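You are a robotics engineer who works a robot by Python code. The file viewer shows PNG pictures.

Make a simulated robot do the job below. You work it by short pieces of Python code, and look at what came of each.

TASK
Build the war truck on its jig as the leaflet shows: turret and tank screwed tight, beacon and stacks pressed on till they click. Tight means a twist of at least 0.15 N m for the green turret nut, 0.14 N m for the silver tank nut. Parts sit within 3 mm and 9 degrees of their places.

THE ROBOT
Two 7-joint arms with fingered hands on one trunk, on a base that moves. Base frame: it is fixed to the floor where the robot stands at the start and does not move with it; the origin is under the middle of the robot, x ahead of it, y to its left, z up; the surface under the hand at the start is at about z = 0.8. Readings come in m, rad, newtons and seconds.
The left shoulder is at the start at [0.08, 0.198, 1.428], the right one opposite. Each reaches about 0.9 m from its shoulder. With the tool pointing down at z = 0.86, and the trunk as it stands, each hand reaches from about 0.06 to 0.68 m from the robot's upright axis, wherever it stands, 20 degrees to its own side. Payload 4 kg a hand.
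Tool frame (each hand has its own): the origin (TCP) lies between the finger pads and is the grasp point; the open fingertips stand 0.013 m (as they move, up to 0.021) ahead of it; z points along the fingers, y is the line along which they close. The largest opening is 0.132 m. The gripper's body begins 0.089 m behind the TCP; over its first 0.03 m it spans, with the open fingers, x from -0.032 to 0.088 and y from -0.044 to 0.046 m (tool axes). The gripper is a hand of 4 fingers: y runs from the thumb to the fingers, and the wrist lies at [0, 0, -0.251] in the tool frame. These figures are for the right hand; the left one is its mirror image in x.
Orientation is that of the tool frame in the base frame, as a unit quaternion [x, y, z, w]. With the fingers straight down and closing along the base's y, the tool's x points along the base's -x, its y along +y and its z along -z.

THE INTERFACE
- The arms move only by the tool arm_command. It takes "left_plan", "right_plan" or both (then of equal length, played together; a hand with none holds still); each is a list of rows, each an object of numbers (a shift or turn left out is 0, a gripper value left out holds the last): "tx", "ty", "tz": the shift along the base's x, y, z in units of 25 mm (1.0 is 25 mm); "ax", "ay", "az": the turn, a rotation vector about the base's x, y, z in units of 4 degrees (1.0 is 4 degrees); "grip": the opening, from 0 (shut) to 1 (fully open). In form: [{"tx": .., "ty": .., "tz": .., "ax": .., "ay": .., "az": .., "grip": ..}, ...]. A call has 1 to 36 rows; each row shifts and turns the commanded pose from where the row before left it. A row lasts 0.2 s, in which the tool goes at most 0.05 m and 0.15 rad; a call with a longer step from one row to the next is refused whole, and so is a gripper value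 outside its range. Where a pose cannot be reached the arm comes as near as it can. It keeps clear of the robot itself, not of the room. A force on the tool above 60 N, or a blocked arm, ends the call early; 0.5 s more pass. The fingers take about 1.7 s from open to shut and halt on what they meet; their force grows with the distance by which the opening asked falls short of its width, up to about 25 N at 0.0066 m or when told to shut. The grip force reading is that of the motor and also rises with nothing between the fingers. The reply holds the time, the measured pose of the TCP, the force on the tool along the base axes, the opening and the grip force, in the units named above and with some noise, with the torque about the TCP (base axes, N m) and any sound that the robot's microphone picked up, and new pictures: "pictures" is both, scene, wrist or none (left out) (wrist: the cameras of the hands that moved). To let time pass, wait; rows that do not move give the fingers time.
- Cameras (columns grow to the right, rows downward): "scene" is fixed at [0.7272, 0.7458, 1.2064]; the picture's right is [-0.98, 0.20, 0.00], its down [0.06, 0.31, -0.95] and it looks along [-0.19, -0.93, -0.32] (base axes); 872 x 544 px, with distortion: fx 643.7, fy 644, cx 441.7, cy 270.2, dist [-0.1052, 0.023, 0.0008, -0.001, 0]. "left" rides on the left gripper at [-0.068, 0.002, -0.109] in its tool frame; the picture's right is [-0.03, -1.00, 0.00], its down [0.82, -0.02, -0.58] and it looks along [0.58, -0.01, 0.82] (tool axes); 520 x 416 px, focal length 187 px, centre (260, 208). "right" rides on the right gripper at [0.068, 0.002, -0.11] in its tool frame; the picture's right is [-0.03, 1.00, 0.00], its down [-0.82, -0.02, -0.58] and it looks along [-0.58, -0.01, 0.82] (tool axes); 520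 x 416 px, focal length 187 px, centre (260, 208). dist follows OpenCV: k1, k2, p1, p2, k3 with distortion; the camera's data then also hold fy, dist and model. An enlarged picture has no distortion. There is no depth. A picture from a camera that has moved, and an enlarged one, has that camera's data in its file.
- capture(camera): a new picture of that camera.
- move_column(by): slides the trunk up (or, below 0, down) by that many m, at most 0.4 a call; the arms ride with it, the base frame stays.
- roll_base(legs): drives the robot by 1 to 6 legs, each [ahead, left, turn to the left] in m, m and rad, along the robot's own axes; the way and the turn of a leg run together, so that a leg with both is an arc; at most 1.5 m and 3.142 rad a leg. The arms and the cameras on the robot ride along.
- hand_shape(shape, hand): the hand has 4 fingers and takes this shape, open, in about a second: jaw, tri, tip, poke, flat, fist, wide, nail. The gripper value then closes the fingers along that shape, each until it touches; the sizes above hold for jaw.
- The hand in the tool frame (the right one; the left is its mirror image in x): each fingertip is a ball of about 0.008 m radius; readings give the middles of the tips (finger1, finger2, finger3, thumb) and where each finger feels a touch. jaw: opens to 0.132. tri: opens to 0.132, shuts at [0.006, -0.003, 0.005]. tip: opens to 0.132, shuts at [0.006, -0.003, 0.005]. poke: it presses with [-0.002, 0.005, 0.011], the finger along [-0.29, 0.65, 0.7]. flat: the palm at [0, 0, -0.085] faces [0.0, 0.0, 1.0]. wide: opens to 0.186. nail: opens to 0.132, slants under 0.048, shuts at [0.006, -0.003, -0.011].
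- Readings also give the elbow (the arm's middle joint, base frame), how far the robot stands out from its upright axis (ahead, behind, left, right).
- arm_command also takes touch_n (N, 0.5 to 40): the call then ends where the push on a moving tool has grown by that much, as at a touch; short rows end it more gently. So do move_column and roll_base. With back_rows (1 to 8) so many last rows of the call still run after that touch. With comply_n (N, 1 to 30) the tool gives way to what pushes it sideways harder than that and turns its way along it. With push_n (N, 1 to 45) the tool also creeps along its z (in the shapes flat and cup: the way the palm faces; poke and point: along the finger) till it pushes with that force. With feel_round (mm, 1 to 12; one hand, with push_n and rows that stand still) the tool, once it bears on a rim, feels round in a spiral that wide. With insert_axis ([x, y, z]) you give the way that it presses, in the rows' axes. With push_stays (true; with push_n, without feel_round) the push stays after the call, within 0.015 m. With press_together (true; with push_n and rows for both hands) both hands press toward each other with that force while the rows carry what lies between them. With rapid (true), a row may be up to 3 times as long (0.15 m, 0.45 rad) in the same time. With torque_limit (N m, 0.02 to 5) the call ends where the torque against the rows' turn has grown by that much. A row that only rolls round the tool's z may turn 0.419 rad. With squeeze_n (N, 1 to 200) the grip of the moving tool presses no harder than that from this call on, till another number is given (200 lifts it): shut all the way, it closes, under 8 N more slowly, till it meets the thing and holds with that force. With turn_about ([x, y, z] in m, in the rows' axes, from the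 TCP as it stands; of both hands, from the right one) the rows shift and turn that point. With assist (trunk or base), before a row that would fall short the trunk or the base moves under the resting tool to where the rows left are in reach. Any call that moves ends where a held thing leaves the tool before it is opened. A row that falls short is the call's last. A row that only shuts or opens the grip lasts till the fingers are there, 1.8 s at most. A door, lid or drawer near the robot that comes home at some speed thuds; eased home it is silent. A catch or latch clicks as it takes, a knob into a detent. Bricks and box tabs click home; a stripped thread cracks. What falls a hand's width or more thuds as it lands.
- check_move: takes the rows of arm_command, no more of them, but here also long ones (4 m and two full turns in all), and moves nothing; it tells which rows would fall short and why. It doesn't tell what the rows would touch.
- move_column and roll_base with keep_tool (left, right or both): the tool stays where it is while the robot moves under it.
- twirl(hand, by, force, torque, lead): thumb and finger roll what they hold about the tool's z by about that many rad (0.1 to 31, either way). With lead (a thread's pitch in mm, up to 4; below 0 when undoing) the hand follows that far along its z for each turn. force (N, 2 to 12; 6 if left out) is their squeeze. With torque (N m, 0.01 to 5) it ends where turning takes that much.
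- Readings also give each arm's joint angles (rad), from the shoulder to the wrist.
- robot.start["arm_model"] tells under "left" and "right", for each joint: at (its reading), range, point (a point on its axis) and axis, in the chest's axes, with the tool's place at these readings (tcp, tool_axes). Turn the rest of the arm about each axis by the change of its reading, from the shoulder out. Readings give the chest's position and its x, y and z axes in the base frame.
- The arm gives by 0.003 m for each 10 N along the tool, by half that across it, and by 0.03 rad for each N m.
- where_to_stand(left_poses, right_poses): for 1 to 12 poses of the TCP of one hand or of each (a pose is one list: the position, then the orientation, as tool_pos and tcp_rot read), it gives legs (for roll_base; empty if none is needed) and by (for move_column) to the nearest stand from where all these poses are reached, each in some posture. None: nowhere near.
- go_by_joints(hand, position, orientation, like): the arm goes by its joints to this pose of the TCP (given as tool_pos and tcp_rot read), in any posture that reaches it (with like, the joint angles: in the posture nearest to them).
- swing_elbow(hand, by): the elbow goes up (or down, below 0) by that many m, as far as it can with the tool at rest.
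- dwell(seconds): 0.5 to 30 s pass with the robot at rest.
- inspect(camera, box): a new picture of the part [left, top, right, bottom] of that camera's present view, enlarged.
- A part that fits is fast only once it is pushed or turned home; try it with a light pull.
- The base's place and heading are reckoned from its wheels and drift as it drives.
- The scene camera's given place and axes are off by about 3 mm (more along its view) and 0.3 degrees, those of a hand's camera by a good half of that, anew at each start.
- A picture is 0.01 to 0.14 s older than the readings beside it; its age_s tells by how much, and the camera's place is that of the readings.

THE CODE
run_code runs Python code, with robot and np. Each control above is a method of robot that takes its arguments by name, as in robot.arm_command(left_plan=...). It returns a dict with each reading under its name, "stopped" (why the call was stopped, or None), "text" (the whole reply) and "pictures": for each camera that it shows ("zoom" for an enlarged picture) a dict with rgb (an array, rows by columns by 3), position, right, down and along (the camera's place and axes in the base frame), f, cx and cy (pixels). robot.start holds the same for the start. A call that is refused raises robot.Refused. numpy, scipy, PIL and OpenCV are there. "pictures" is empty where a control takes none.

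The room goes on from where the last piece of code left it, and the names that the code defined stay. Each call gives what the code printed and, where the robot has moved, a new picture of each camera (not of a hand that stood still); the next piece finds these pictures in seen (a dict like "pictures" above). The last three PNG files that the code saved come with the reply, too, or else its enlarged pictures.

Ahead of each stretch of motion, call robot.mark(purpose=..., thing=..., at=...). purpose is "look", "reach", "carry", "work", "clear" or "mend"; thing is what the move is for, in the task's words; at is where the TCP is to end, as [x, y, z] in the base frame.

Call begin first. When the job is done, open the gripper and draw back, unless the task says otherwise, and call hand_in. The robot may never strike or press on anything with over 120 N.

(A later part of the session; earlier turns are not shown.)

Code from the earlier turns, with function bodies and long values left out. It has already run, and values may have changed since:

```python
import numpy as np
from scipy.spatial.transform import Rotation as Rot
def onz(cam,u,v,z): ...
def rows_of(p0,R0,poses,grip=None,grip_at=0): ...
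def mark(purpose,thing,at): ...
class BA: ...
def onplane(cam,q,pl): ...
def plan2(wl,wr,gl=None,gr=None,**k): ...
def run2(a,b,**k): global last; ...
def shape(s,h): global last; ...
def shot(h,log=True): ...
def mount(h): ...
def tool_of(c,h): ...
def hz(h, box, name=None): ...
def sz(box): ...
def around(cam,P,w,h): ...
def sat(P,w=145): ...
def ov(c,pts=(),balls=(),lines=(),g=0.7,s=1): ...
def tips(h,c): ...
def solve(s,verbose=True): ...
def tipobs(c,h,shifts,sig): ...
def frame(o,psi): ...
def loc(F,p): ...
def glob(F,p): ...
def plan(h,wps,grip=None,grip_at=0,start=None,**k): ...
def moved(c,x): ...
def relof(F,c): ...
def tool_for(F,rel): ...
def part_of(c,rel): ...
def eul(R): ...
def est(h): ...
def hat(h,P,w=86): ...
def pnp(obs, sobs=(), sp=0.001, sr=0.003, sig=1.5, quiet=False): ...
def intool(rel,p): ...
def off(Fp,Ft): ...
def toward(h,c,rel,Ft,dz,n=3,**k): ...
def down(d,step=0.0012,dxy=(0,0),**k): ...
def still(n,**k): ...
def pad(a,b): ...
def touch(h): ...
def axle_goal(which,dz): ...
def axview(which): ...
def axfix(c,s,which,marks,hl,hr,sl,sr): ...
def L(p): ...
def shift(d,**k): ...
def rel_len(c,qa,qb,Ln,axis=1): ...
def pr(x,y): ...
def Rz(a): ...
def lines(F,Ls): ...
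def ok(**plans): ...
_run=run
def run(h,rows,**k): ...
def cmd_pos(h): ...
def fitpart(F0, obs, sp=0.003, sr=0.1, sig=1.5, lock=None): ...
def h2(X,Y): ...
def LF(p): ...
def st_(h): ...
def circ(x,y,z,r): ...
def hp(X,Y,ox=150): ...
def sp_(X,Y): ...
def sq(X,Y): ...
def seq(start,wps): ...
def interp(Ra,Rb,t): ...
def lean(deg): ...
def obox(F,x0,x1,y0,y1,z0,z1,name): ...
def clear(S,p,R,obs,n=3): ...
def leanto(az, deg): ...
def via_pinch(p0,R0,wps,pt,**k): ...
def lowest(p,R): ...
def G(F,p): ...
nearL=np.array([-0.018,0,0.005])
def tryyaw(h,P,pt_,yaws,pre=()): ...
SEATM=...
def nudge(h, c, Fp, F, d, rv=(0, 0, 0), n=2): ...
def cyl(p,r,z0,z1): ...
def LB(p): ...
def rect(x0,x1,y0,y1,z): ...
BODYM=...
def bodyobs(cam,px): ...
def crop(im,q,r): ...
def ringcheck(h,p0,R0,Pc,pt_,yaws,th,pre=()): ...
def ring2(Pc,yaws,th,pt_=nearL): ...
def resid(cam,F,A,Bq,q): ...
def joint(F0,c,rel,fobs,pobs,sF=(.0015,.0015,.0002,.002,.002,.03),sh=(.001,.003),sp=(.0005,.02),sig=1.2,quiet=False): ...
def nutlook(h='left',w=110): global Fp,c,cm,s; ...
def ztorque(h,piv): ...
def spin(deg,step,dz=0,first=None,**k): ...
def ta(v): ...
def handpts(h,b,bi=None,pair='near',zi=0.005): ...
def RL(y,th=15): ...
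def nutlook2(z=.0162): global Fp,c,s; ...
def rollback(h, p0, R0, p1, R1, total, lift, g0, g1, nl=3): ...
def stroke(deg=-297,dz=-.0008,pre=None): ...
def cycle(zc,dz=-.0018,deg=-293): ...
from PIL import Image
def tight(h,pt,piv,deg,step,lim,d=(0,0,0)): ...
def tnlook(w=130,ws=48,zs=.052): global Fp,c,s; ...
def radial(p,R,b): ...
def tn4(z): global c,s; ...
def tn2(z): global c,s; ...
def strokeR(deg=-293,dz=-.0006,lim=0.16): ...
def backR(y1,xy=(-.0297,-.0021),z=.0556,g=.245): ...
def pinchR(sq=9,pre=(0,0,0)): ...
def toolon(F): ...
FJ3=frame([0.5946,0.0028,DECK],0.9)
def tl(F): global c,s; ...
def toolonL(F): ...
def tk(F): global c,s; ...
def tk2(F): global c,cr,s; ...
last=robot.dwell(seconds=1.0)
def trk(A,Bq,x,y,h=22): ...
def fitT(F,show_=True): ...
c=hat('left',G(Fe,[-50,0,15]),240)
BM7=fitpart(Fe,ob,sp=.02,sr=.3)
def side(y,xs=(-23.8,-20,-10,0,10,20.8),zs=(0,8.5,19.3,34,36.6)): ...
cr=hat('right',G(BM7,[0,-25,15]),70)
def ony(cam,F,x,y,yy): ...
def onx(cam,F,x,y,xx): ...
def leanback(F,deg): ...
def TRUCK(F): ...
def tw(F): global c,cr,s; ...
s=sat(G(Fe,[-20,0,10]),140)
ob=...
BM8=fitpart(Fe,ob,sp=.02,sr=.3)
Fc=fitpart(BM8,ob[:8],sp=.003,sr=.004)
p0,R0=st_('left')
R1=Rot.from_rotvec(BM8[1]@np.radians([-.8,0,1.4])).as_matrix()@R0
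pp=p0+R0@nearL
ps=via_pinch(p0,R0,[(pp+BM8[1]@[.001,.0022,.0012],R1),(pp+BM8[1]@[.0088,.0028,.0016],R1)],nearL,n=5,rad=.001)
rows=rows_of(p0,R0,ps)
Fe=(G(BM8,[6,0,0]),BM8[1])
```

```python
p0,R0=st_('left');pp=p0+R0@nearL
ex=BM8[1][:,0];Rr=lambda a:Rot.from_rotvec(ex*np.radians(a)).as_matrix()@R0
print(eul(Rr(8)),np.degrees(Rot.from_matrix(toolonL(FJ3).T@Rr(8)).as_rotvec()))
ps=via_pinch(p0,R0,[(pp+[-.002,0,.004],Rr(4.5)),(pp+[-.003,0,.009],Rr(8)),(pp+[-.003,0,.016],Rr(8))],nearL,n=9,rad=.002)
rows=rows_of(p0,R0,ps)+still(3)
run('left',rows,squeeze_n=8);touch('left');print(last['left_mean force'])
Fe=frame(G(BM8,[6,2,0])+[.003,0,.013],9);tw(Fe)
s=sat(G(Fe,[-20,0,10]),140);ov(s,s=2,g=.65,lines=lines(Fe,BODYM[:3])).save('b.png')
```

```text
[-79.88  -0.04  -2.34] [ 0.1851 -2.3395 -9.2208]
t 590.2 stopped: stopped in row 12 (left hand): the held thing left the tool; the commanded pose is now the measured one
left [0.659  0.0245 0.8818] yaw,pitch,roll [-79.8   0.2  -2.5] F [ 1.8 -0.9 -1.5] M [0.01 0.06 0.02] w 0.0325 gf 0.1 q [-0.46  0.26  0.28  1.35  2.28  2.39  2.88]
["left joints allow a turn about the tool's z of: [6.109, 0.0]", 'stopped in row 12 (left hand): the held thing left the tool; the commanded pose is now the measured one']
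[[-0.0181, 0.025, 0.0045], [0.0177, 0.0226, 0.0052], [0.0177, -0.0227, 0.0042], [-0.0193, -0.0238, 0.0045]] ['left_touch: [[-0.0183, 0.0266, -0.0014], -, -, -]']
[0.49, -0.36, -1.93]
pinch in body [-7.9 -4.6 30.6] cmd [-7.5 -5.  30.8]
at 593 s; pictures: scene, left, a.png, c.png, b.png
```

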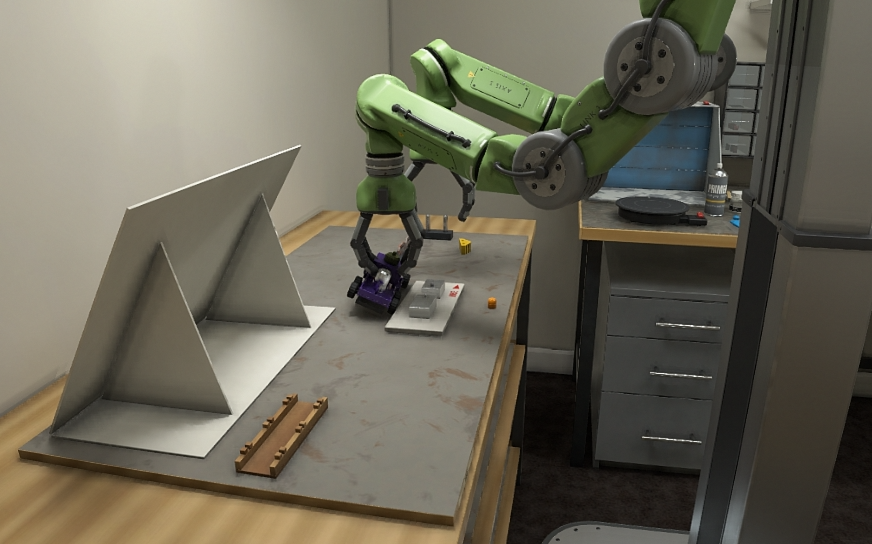

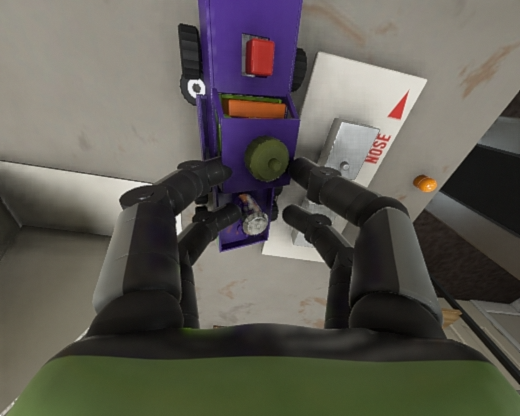

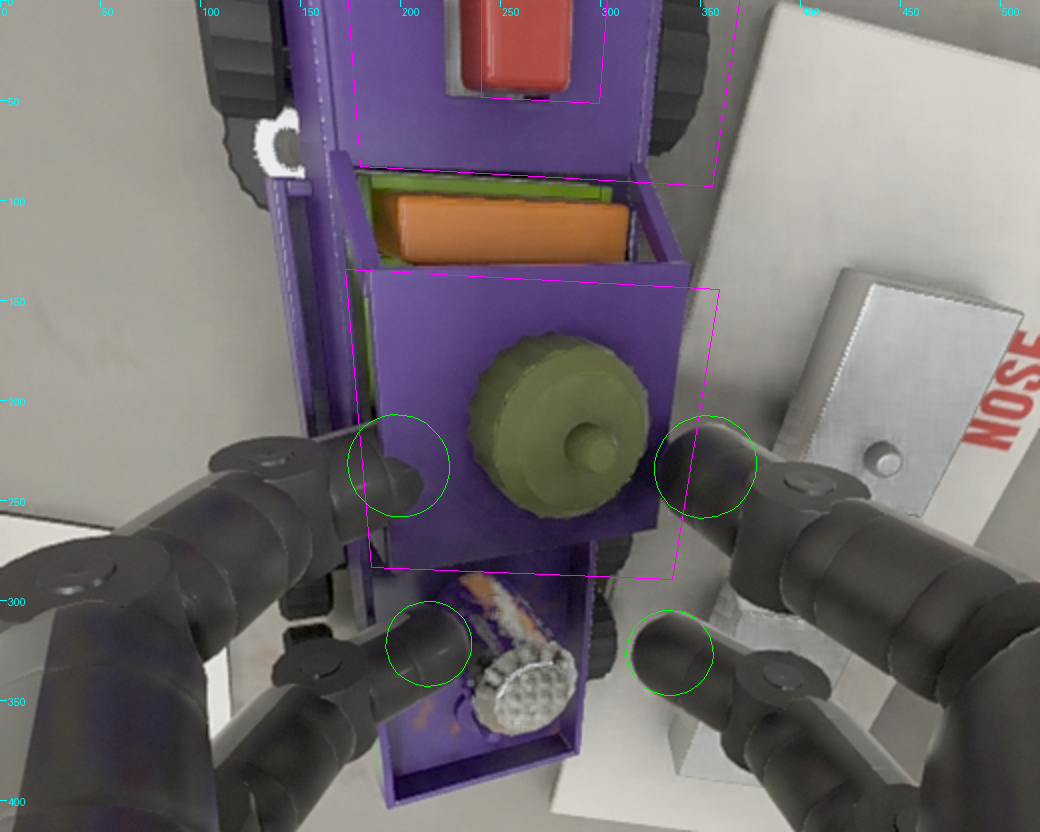

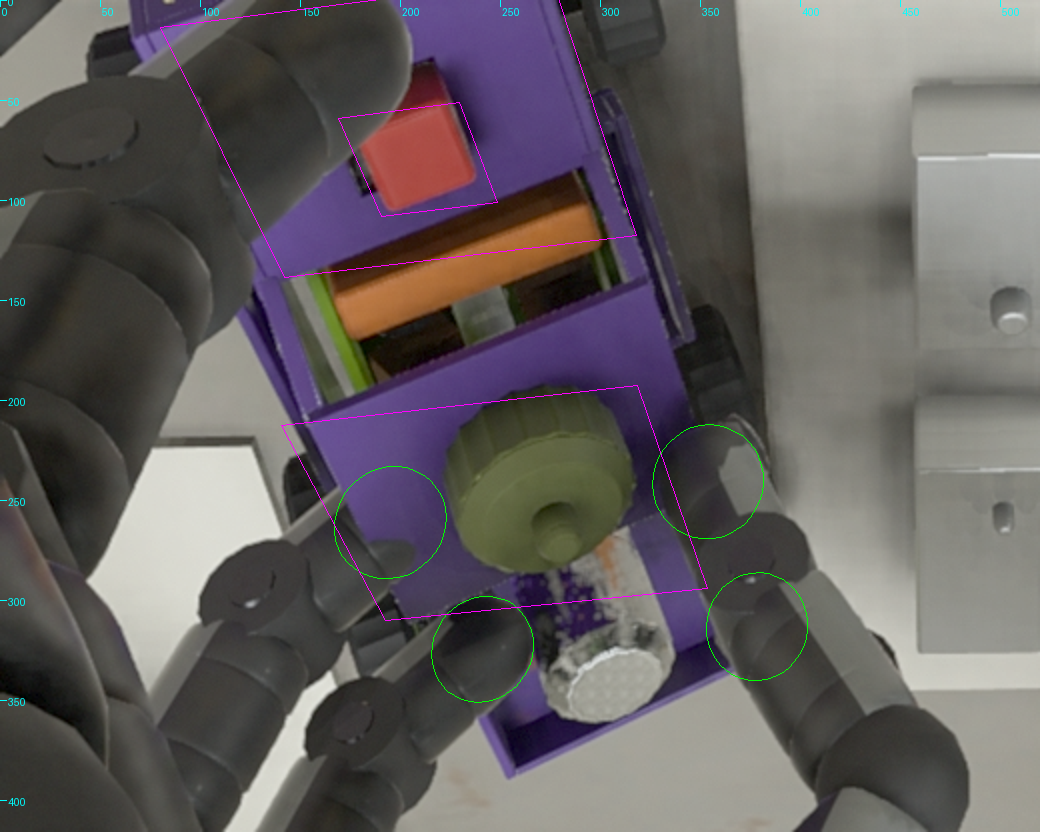

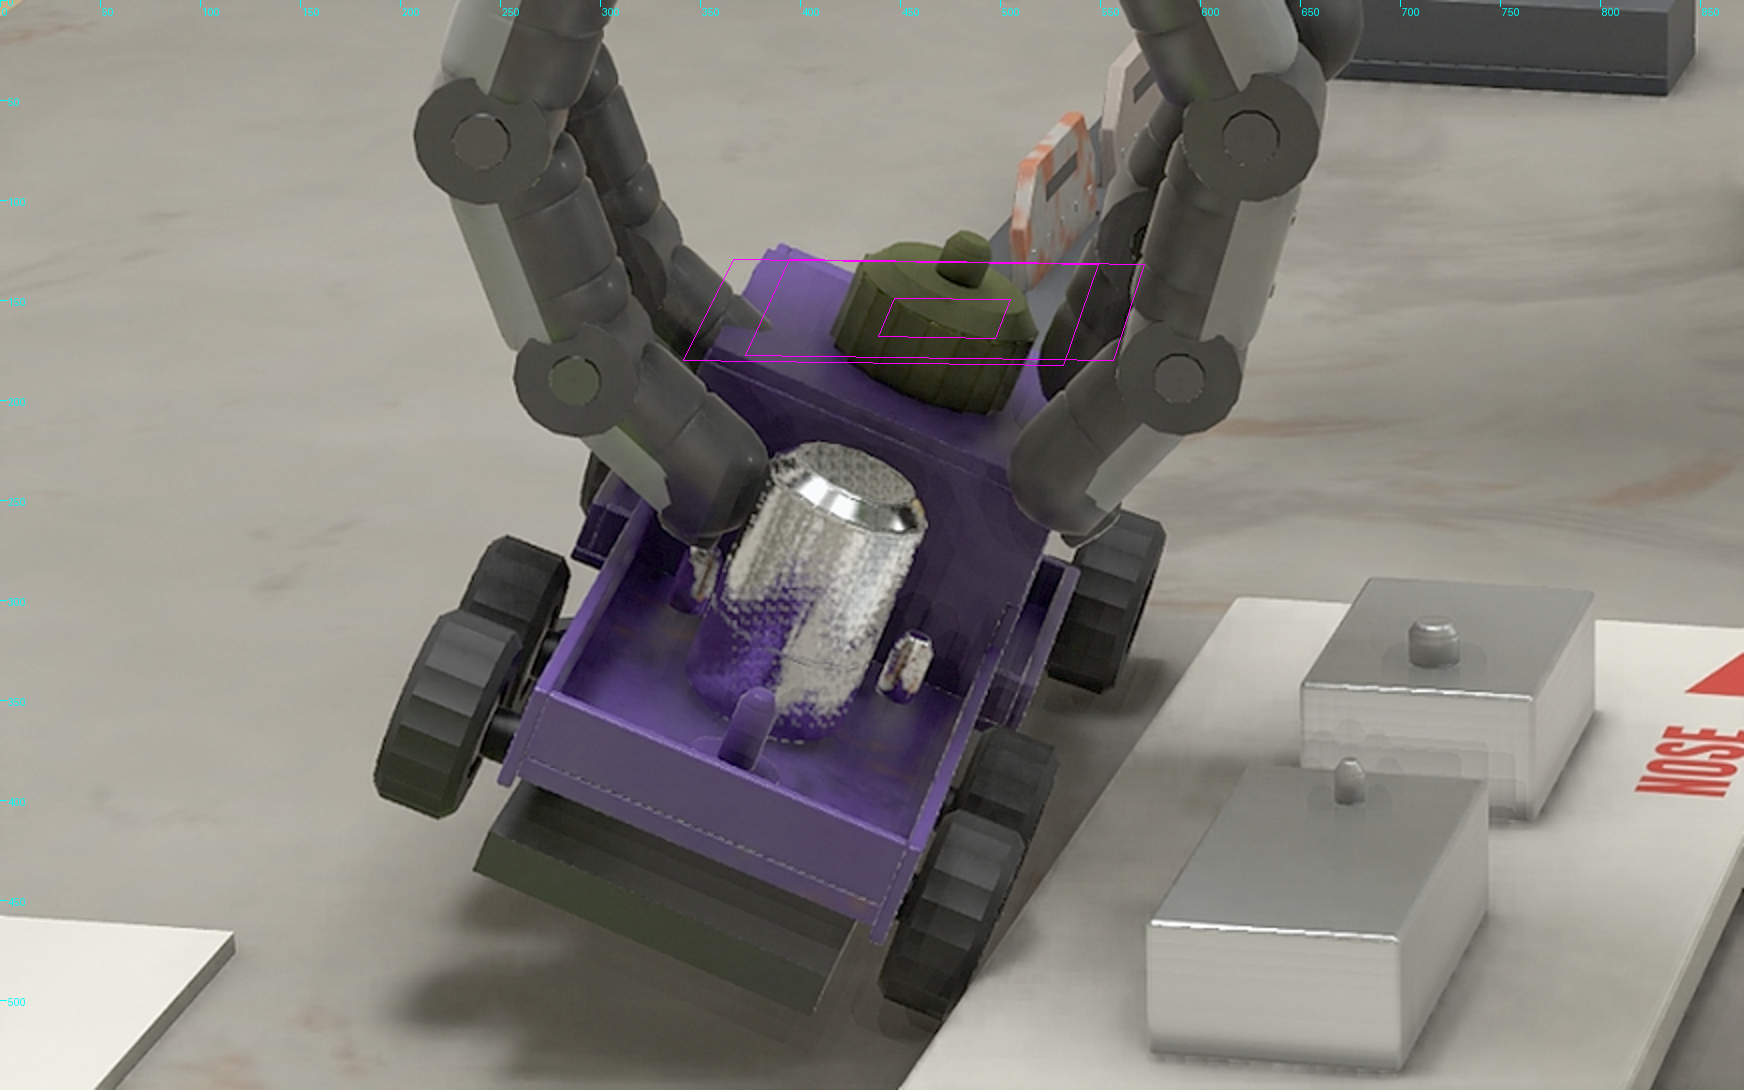

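```python
Fe=(G(BM8,[6,0,0])+[.012,0,.008],Rot.from_rotvec(BM8[1][:,0]*np.radians(29)).as_matrix()@BM8[1])
ob=[(c,(20.8,24.9,36.6),None,(186,134)),(c,(20.8,-24.9,36.6),None,(345,132)),(c,(-23.8,24.9,36.6),None,(194,284)),(c,(-23.8,-24.9,36.6),None,(328,263.5)),(c,(41,8.2,19.3),None,(223,47)),(c,(-100,25.5,13),None,(193.5,403)),(c,(-100,-25.5,13),None,(289.5,377)),
(s,(-23.8,24.9,36.6),None,(353,175)),(s,(20.8,24.9,36.6),None,(384,125)),(s,(-100,25.5,13),None,(268,344)),(s,(-100,-25.5,13),None,(461,425)),(s,(-100,25.5,-.5),None,(249,391)),(s,(-100,-25.5,-.5),None,(442,472)),
(cr,(20.8,24.9,36.6),None,(155,212)),(cr,(20.8,-24.9,36.6),None,(323,142)),(cr,(-100,25.5,13),None,(255,388))]
Fh=fitpart(Fe,ob,sp=.02,sr=.3);print(Fh,np.degrees(Rot.from_matrix(FJ3[1].T@Fh[1]).as_rotvec()))
for t in tips('left',c): print((loc(Fh,t)*1000).round(1))
for nm,q in (('FR wheel bottom',(49.6,-43,-16)),('FL',(49.6,38,-16)),('MR',(-40,-43,-16)),('RR',(-71.4,-43,-16)),('RL',(-71.4,38,-16))): print(nm,G(Fh,q))
print('plate corners',onz(s,1236/2,598/2,.8226),onz(s,900/2,1088/2,.8226),onz(c,778/2,3/2,.8226),onz(c,553/2,808/2,.8226))
print('spare',onz(c,290/2,150/2,.823))
s2=sat(G(Fh,[-20,0,10]),200);ov(s2,s=2,g=.65,lines=lines(Fh,BODYM[:3])).save('b.png')
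c2=hat('left',G(Fh,[0,0,10]),420);ov(c2,s=2,g=.65,lines=lines(Fh,BODYM[:3])).save('a.png')
```

```text
fit res [-0.7 -2.   0.5  0.8  1.1  0.1 -0.9  1.2  2.  -0.8 -2.7  1.3 -3.   1.9  2.1 -2.5 -4.1  0.4  2.2  0.9  1.1  1.4  1.4  1.1 -0.4  1.  -3.9 -0.3  0.6
 -0.4 -3.7  4.5]
(array([0.6816, 0.0009, 0.8413]), array([[ 0.1531,  0.907 , -0.3923],
       [-0.988 ,  0.1326, -0.0789],
       [-0.0196,  0.3997,  0.9165]])) [23.4459  2.7286  7.5651]
[-9.2 21.  30.4]
[-44.8  16.8  29. ]
[-43.8 -24.1  48.5]
[ -6.8 -23.4  50.4]
FR wheel bottom [ 0.6564 -0.0525  0.8085]
FL [ 0.7299 -0.0418  0.8409]
MR [0.6427 0.036  0.8102]
RR [0.6379 0.067  0.8108]
RL [0.7114 0.0778 0.8432]
plate corners [ 0.6382 -0.0637  0.8226] [0.6357 0.1163 0.8226] [ 0.6371 -0.0654  0.8226] [0.634  0.1377 0.8226]
spare [ 0.7203 -0.0259  0.823 ]
at 593 s; pictures: b.png, a.png
```

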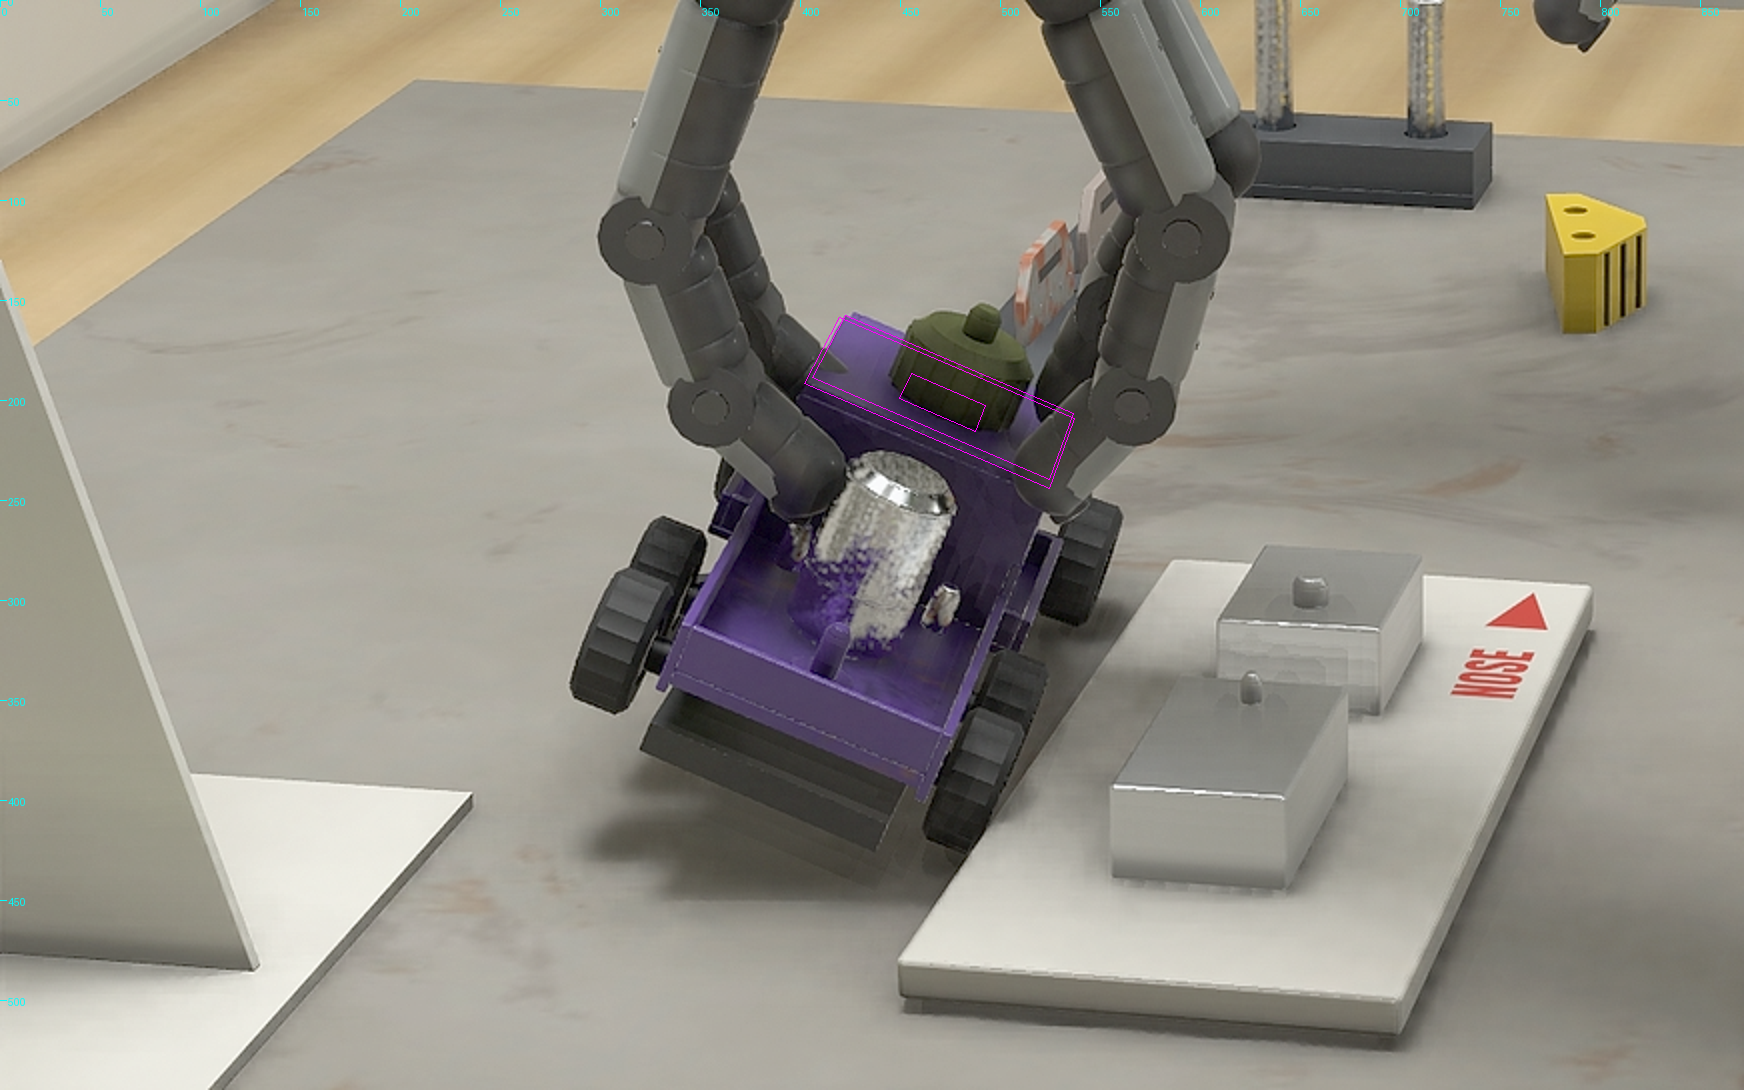

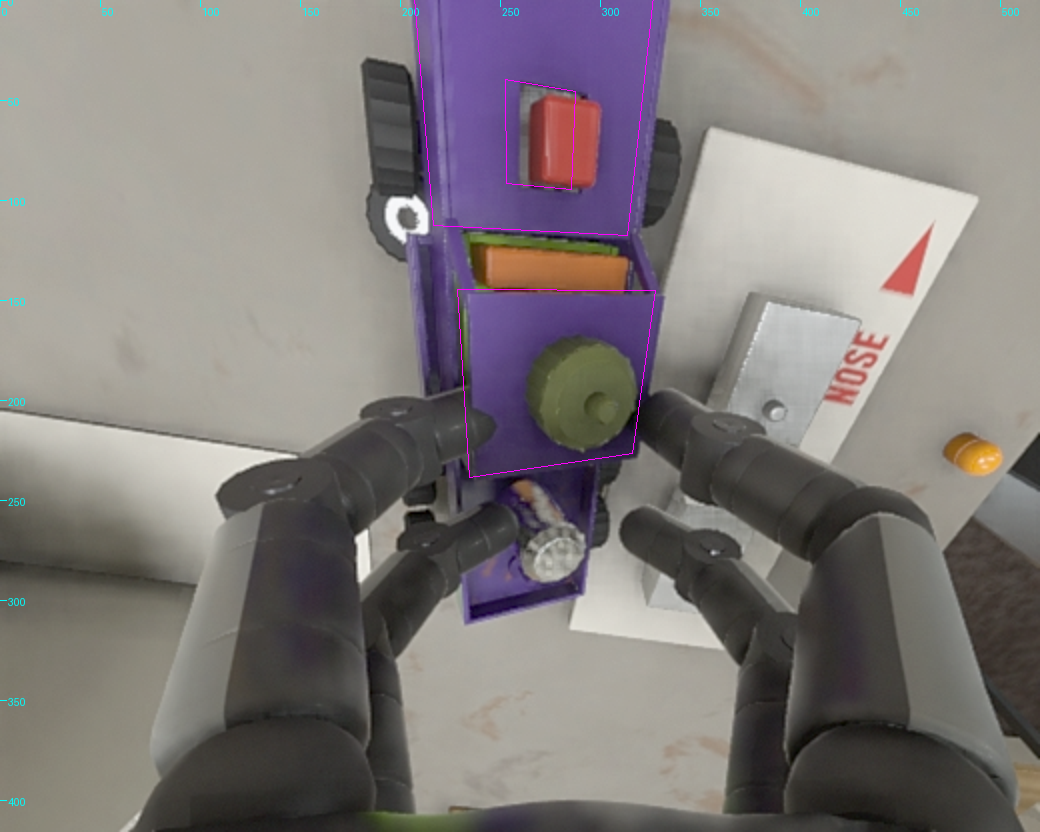

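```python
piv=G(Fh,[-9,-42,-16]);axr=Fh[1][:,0]*[1,1,0];axr/=np.linalg.norm(axr)
def rolled(a,pitch=0):
    Rr=Rot.from_rotvec(-axr*np.radians(a)).as_matrix();return (piv+Rr@(Fh[0]-piv),Rr@Fh[1])
FL_=rolled(23.4);print(FL_[0],np.degrees(Rot.from_matrix(FJ3[1].T@FL_[1]).as_rotvec()),'piv',piv)
p0,R0=st_('left');b0=.0245;ball=lambda b:np.array([-.018,b,.005])
lb=loc(Fh,c['tp']+c['tR']@np.array(last['left_fingertips'][0]));bias=p0+R0@ball(b0)-glob(Fh,lb);print('lb',lb*1000,'bias',bias*1000)
R1=Rz(-2.5)@R0
angs=[0.8,2.5,5,8,11,14,17,19.5,21.5,22.6,23];bs=[.0245,.0275,.0305,.0335]+[.0335]*7
ps=[];gs=[]
for i,(a,b) in enumerate(zip(angs,bs)):
    R=Rz(-2.5*(i+1)/len(angs))@R0
    q=glob(rolled(a),lb+np.array([0,0.001,-.0015])*a/23)+bias+[0,0,.0015*a/23];ps.append((q-R@ball(b),R));gs.append((2*b-.016)/.132)
rows=rows_of(p0,R0,ps)
for i in (1,2,3): rows[i]['grip']=float(gs[i])
print(ok(left_plan=rows))
for (p,R),a,b in zip(ps,angs,bs):
    F=rolled(a);print(a,p,[(loc(F,p-bias+R@np.array([x,y,.005]))*1000).round(1) for x,y in((-.018,b),(-.018,-b),(.018,b),(.018,-b))])
cz=hat('right',G(Fh,[0,0,12]),60);ov(cz,s=2,g=.4).save('a.png')
```

```text
[0.6912 0.0024 0.826 ] [0.0904 1.0371 7.4609] piv [0.6484 0.0055 0.81  ]
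lb [-9.2268 20.9977 30.3643] bias [-0.827  -0.4532 -0.2836]
True
0.8 [0.6602 0.0238 0.8814] [array([-9.2, 21.1, 30.4]), array([ -8.2, -23.9,  49.8]), array([-45.2,  19.5,  28.6]), array([-44.1, -25.5,  48.1])]
2.5 [0.6593 0.0237 0.8802] [array([-9.2, 21.2, 30.4]), array([ -8.3, -29.9,  50.7]), array([-45.2,  19.8,  28.5]), array([-44.2, -31.3,  48.8])]
5 [0.6594 0.0238 0.8784] [array([-9.2, 21.3, 30.3]), array([ -8.4, -36.3,  50.4]), array([-45.2,  20.1,  28.4]), array([-44.3, -37.5,  48.5])]
8 [0.6599 0.024  0.876 ] [array([-9.2, 21.5, 30.3]), array([ -8.5, -42.9,  49. ]), array([-45.2,  20.5,  28.3]), array([-44.4, -43.9,  47. ])]
11 [0.6632 0.0247 0.8734] [array([-9.2, 21.6, 30.3]), array([ -8.7, -43.6,  45.6]), array([-45.2,  20.8,  28.3]), array([-44.6, -44.4,  43.5])]
14 [0.6664 0.0253 0.8706] [array([-9.2, 21.8, 30.4]), array([ -8.9, -44.2,  42.2]), array([-45.2,  21.2,  28.2]), array([-44.8, -44.8,  40. ])]
17 [0.6694 0.0259 0.8677] [array([-9.2, 21.9, 30.4]), array([ -9.1, -44.6,  38.7]), array([-45.2,  21.5,  28.2]), array([-45. , -45. ,  36.6])]
19.5 [0.6717 0.0264 0.8651] [array([-9.3, 21.9, 30.4]), array([ -9.3, -44.8,  35.8]), array([-45.2,  21.8,  28.2]), array([-45.2, -45. ,  33.6])]
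21.5 [0.6735 0.0268 0.863 ] [array([-9.3, 22. , 30.4]), array([ -9.5, -44.9,  33.5]), array([-45.2,  22. ,  28.2]), array([-45.5, -44.9,  31.3])]
22.6 [0.6745 0.0271 0.8618] [array([-9.3, 22. , 30.4]), array([ -9.8, -45. ,  32.2]), array([-45.2,  22.2,  28.2]), array([-45.7, -44.7,  30. ])]
23 [0.6749 0.0273 0.8613] [array([-9.3, 22. , 30.4]), array([-10. , -45. ,  31.7]), array([-45.2,  22.4,  28.2]), array([-46. , -44.6,  29.5])]
at 593 s; pictures: scene, a.png
```

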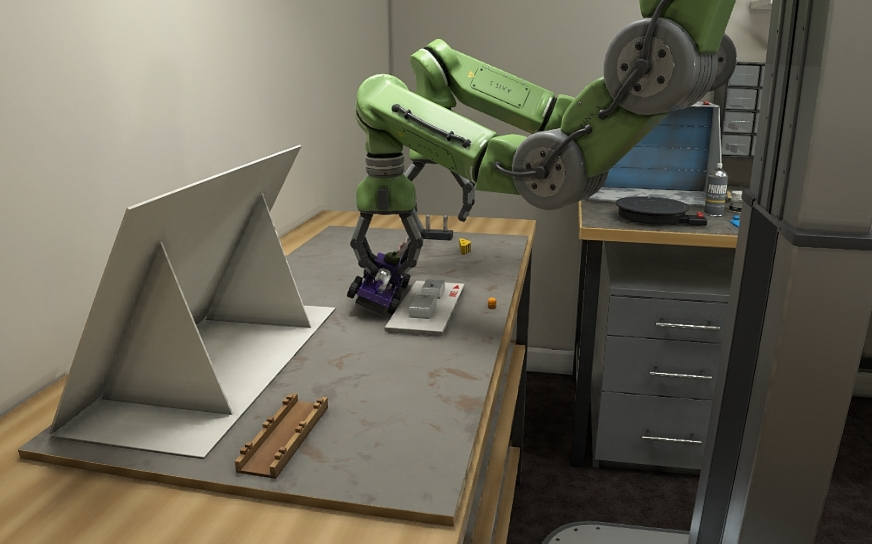

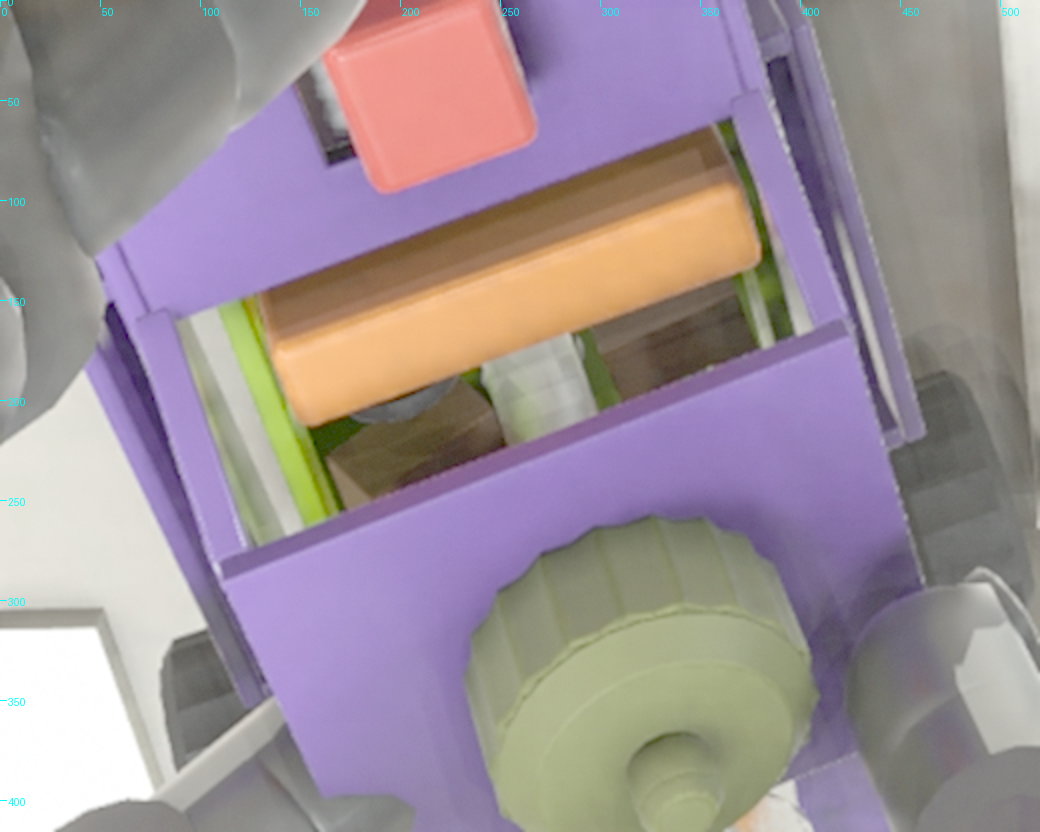

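```python
mark('mend','war truck',ps[-1][0])
_run('left',rows+still(2),squeeze_n=8);touch('left');print(last.get('left_mean force'))
Fe=(FL_[0]+[0,0,.003],FL_[1]);tw(Fe)
s=sat(G(Fe,[-20,0,10]),140);ov(s,s=2,g=.65,lines=lines(Fe,BODYM[:3])).save('b.png')
```

```text
t 595.6 stopped: None
left [0.6751 0.0271 0.8634] yaw,pitch,roll [-82.2   0.3  -2.6] F [-0.1 -0.3 -0.1] M [-0.01 -0.   -0.02] w 0.0508 gf 0.1 q [-0.43  0.33  0.22  1.28  2.37  2.26  2.9 ]
["left joints allow a turn about the tool's z of: [6.109, 0.0]"]
[[-0.0175, 0.0331, 0.0052], [0.0179, 0.0334, 0.0052], [0.018, -0.0327, 0.0049], [-0.0188, -0.0336, 0.005]] []
[-0.03, 0.01, -0.08]
pinch in body [ -8.6 -12.5  29.3] cmd [ -9.  -12.4  28.6]
at 596 s; pictures: scene, left, a.png, c.png, b.png
```

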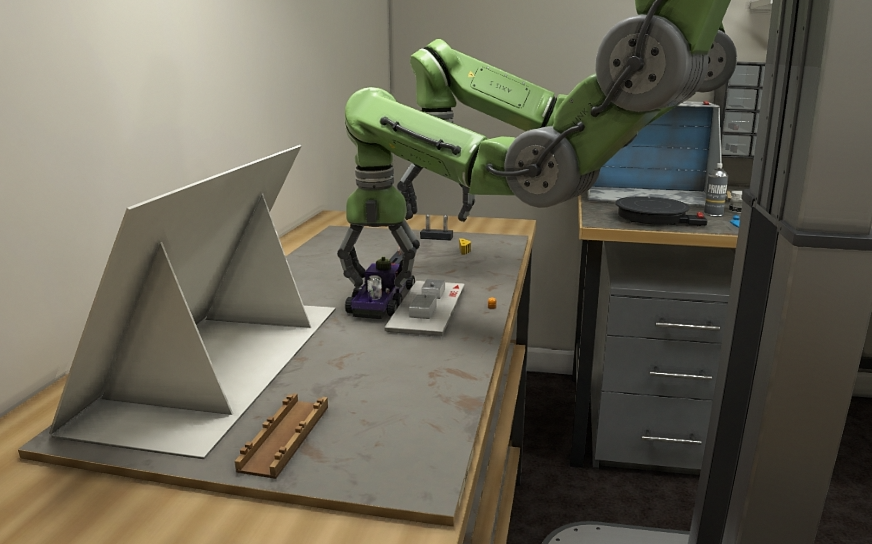

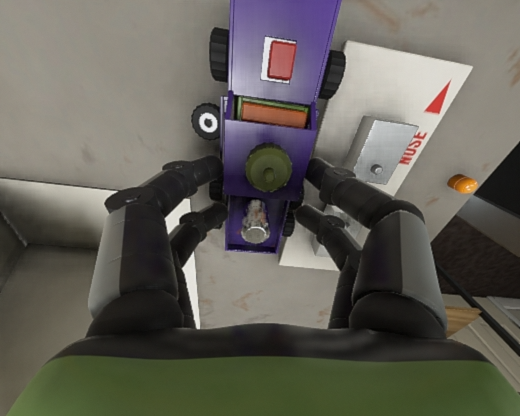

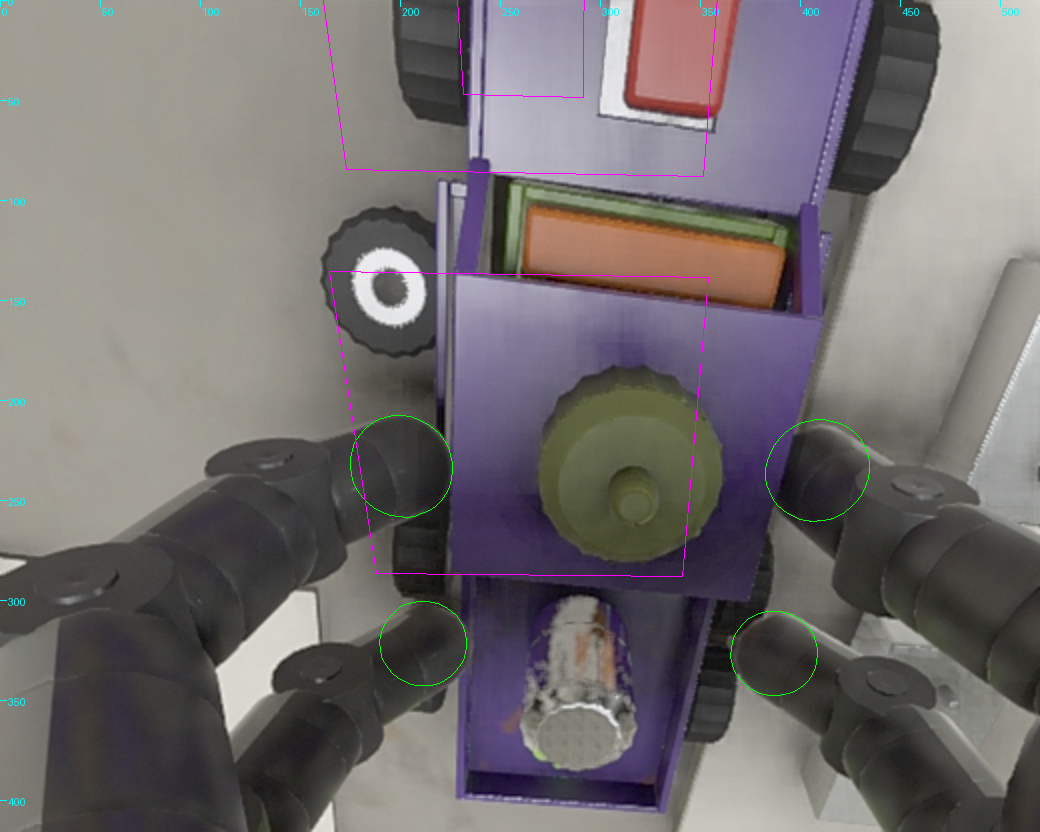

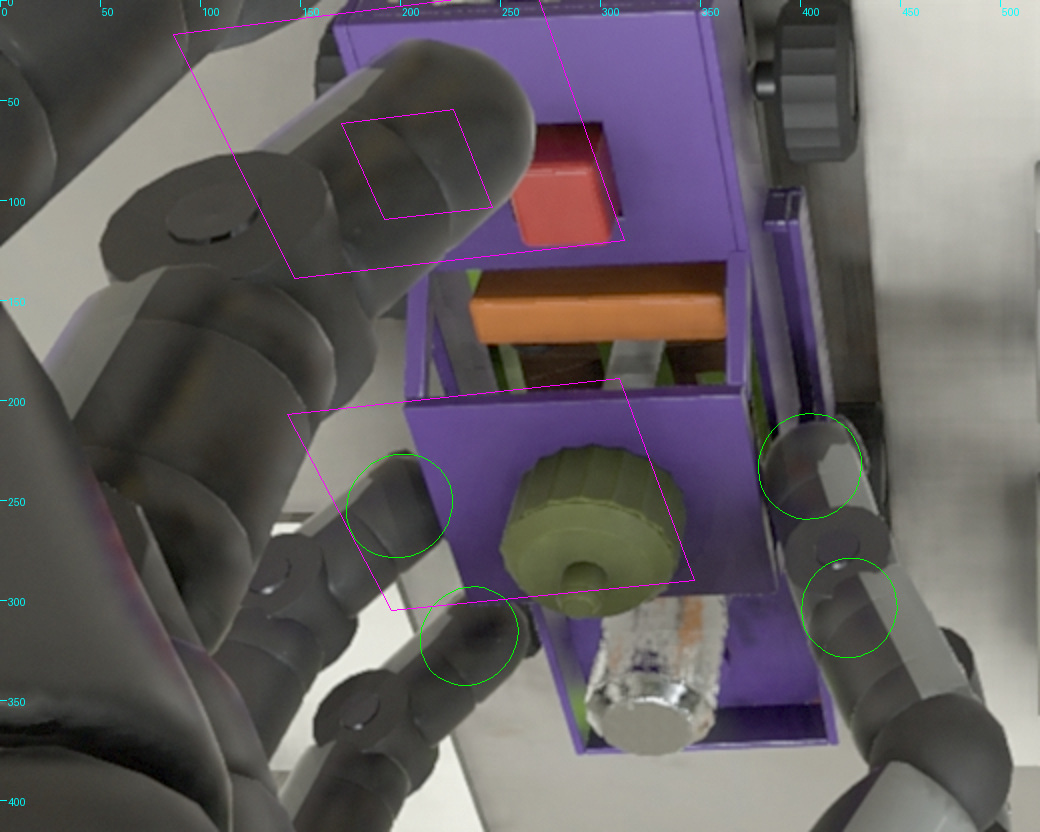

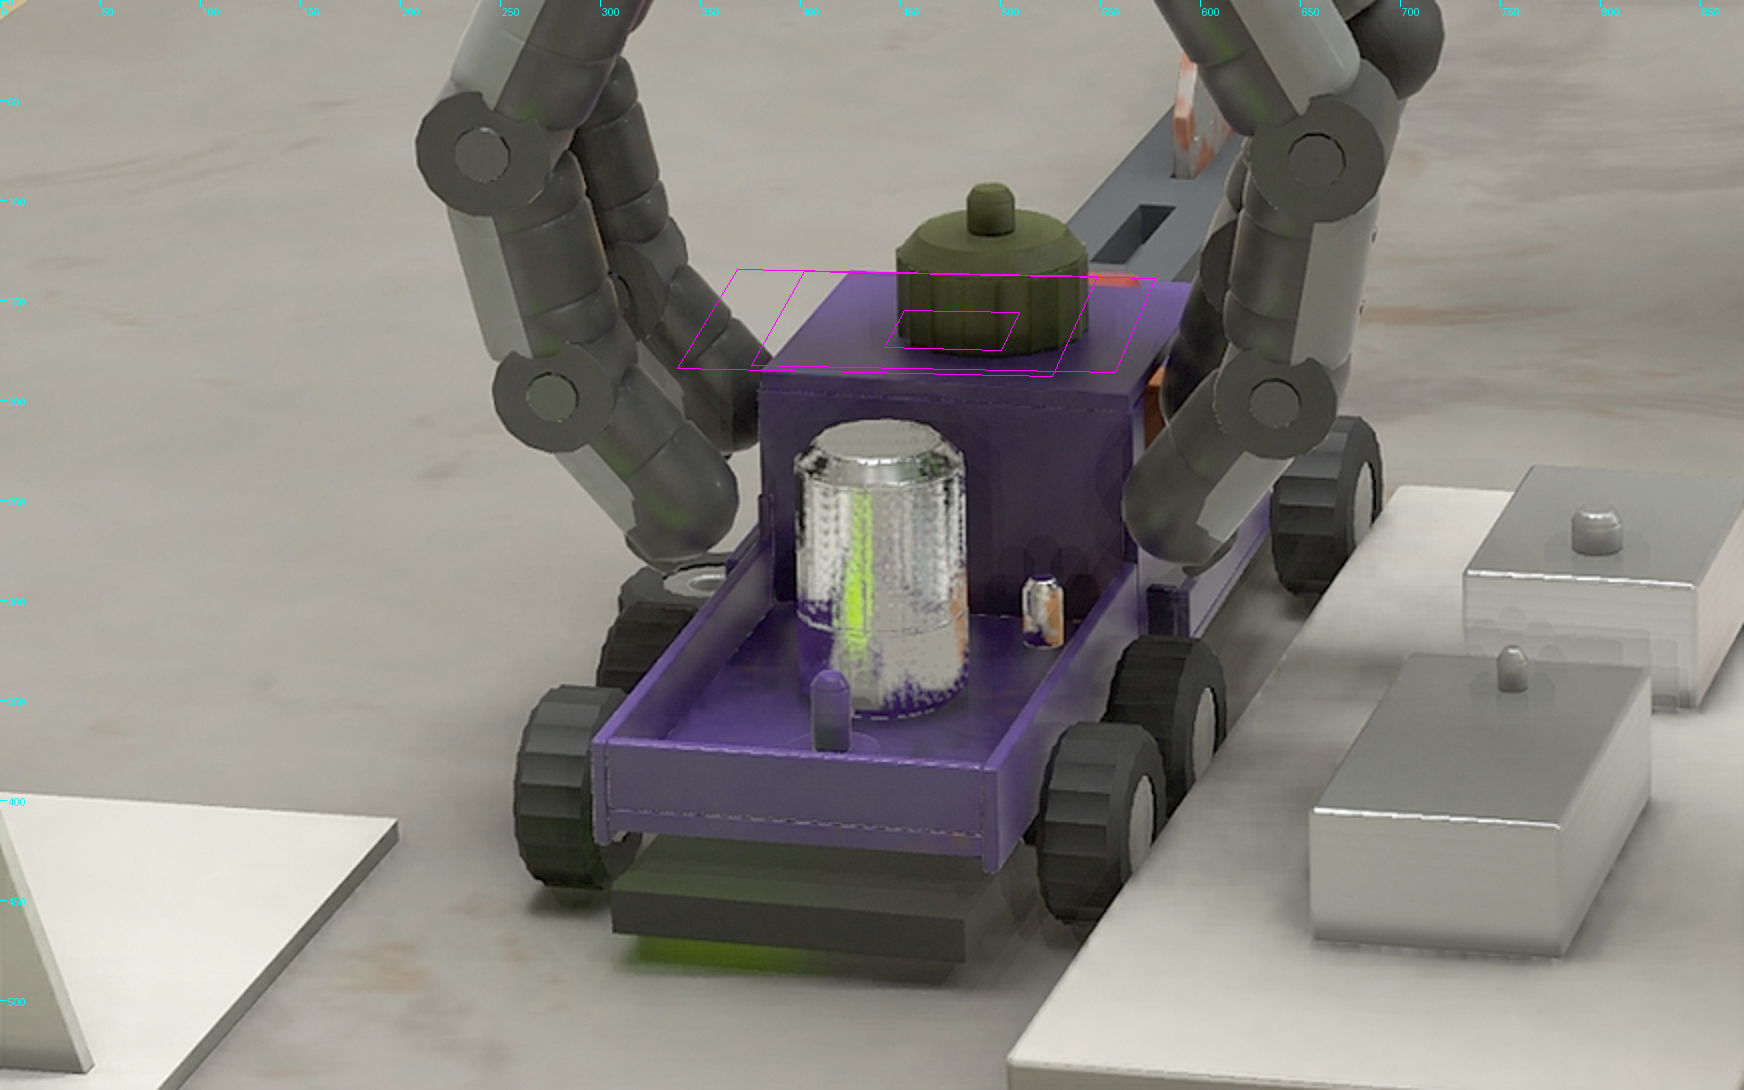

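```python
Fe=frame([.678,.002,.829],1)
ob=[(c,(20.8,24.9,36.6),None,(228,136.5)),(c,(20.8,-24.9,36.6),None,(412,160)),(c,(-23.8,24.9,36.6),None,(223.5,286)),(c,(-23.8,-24.9,36.6),None,(375,300)),(c,(41,8.2,19.3),None,(299,57)),(c,(41,-8.2,19.3),None,(357.5,66)),(c,(-100,25.5,13),None,(228.5,399)),(c,(-100,-25.5,13),None,(332.5,406)),
(s,(-23.8,24.9,36.6),None,(379.5,186.5)),(s,(20.8,24.9,36.6),None,(425,136)),(s,(-23.8,-24.9,36.6),None,(563,196)),(s,(-100,25.5,13),None,(296,369.5)),(s,(-100,-25.5,13),None,(499,384)),(s,(-100,25.5,-.5),None,(297,421)),(s,(-100,-25.5,-.5),None,(499,435)),
(cr,(20.8,24.9,36.6),None,(202,204)),(cr,(20.8,-24.9,36.6),None,(371,197.5)),(cr,(-23.8,-24.9,36.6),None,(388,297)),(cr,(76.6,-25.5,19.3),None,(355,5))]
BM9=fitpart(Fe,ob,sp=.02,sr=.3);print(BM9[0],np.degrees(Rot.from_matrix(FJ3[1].T@BM9[1]).as_rotvec()))
Fc=fitpart(BM9,ob[:8],sp=.003,sr=.004)
for t in tips('left',c): print('by hand cam',(loc(Fc,t)*1000).round(1),(loc(BM9,t)*1000).round(1))
print(np.degrees(Rot.from_matrix(toolonL(Fc).T@c['tR']).as_rotvec()))
sp_=onz(c,390/2,287/2,.823);print('spare',sp_,(loc(BM9,sp_)*1000).round(1))
SL=(G(BM9,[-4,12.2,1.2]),BM9[1]);SR=(G(BM9,[-4,-12.2,1.2]),BM9[1])
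cz=hat('right',G(BM9,[0,0,10]),50);ov(cz,s=2,g=.35).save('a.png');ov(cz,s=2,g=.35,lines=lines(SL,SEATM)+lines(SR,SEATM)+lines(BM9,BODYM[:1])).save('b.png')
```

```text
fit res [-0.3  0.4 -0.5  1.8  0.6  0.2 -1.6  1.8  0.6  0.   0.2  0.  -1.5  1.7 -2.3  3.1  3.2 -1.1  3.3 -0.8  3.7  0.3  1.3  1.2 -1.7  0.2  2.4  0.5 -0.4
  0.3 -3.9 -1.8 -1.8 -0.4 -1.7 -0.1 -1.1 -1.8]
[0.677  0.0027 0.829 ] [0.2675 0.5798 1.1374]
fit res [ 0.4 -0.  -0.7  0.6  1.7 -0.8 -1.1  0.2  0.6 -0.4  0.  -0.7 -0.2  0.5 -1.3  1.5]
by hand cam [-9.9 34.  29.2] [-9.9 33.8 28.5]
by hand cam [-45.1  30.8  27.3] [-45.1  30.5  26.6]
by hand cam [-38.9 -34.9  28.8] [-38.6 -35.2  28. ]
by hand cam [ -2.2 -32.3  30.6] [ -2.  -32.4  29.9]
[ 0.8691 -3.0487 -5.5366]
spare [ 0.7203 -0.0067  0.823 ] [11.  42.8 -6.1]
at 596 s; pictures: a.png, b.png
```

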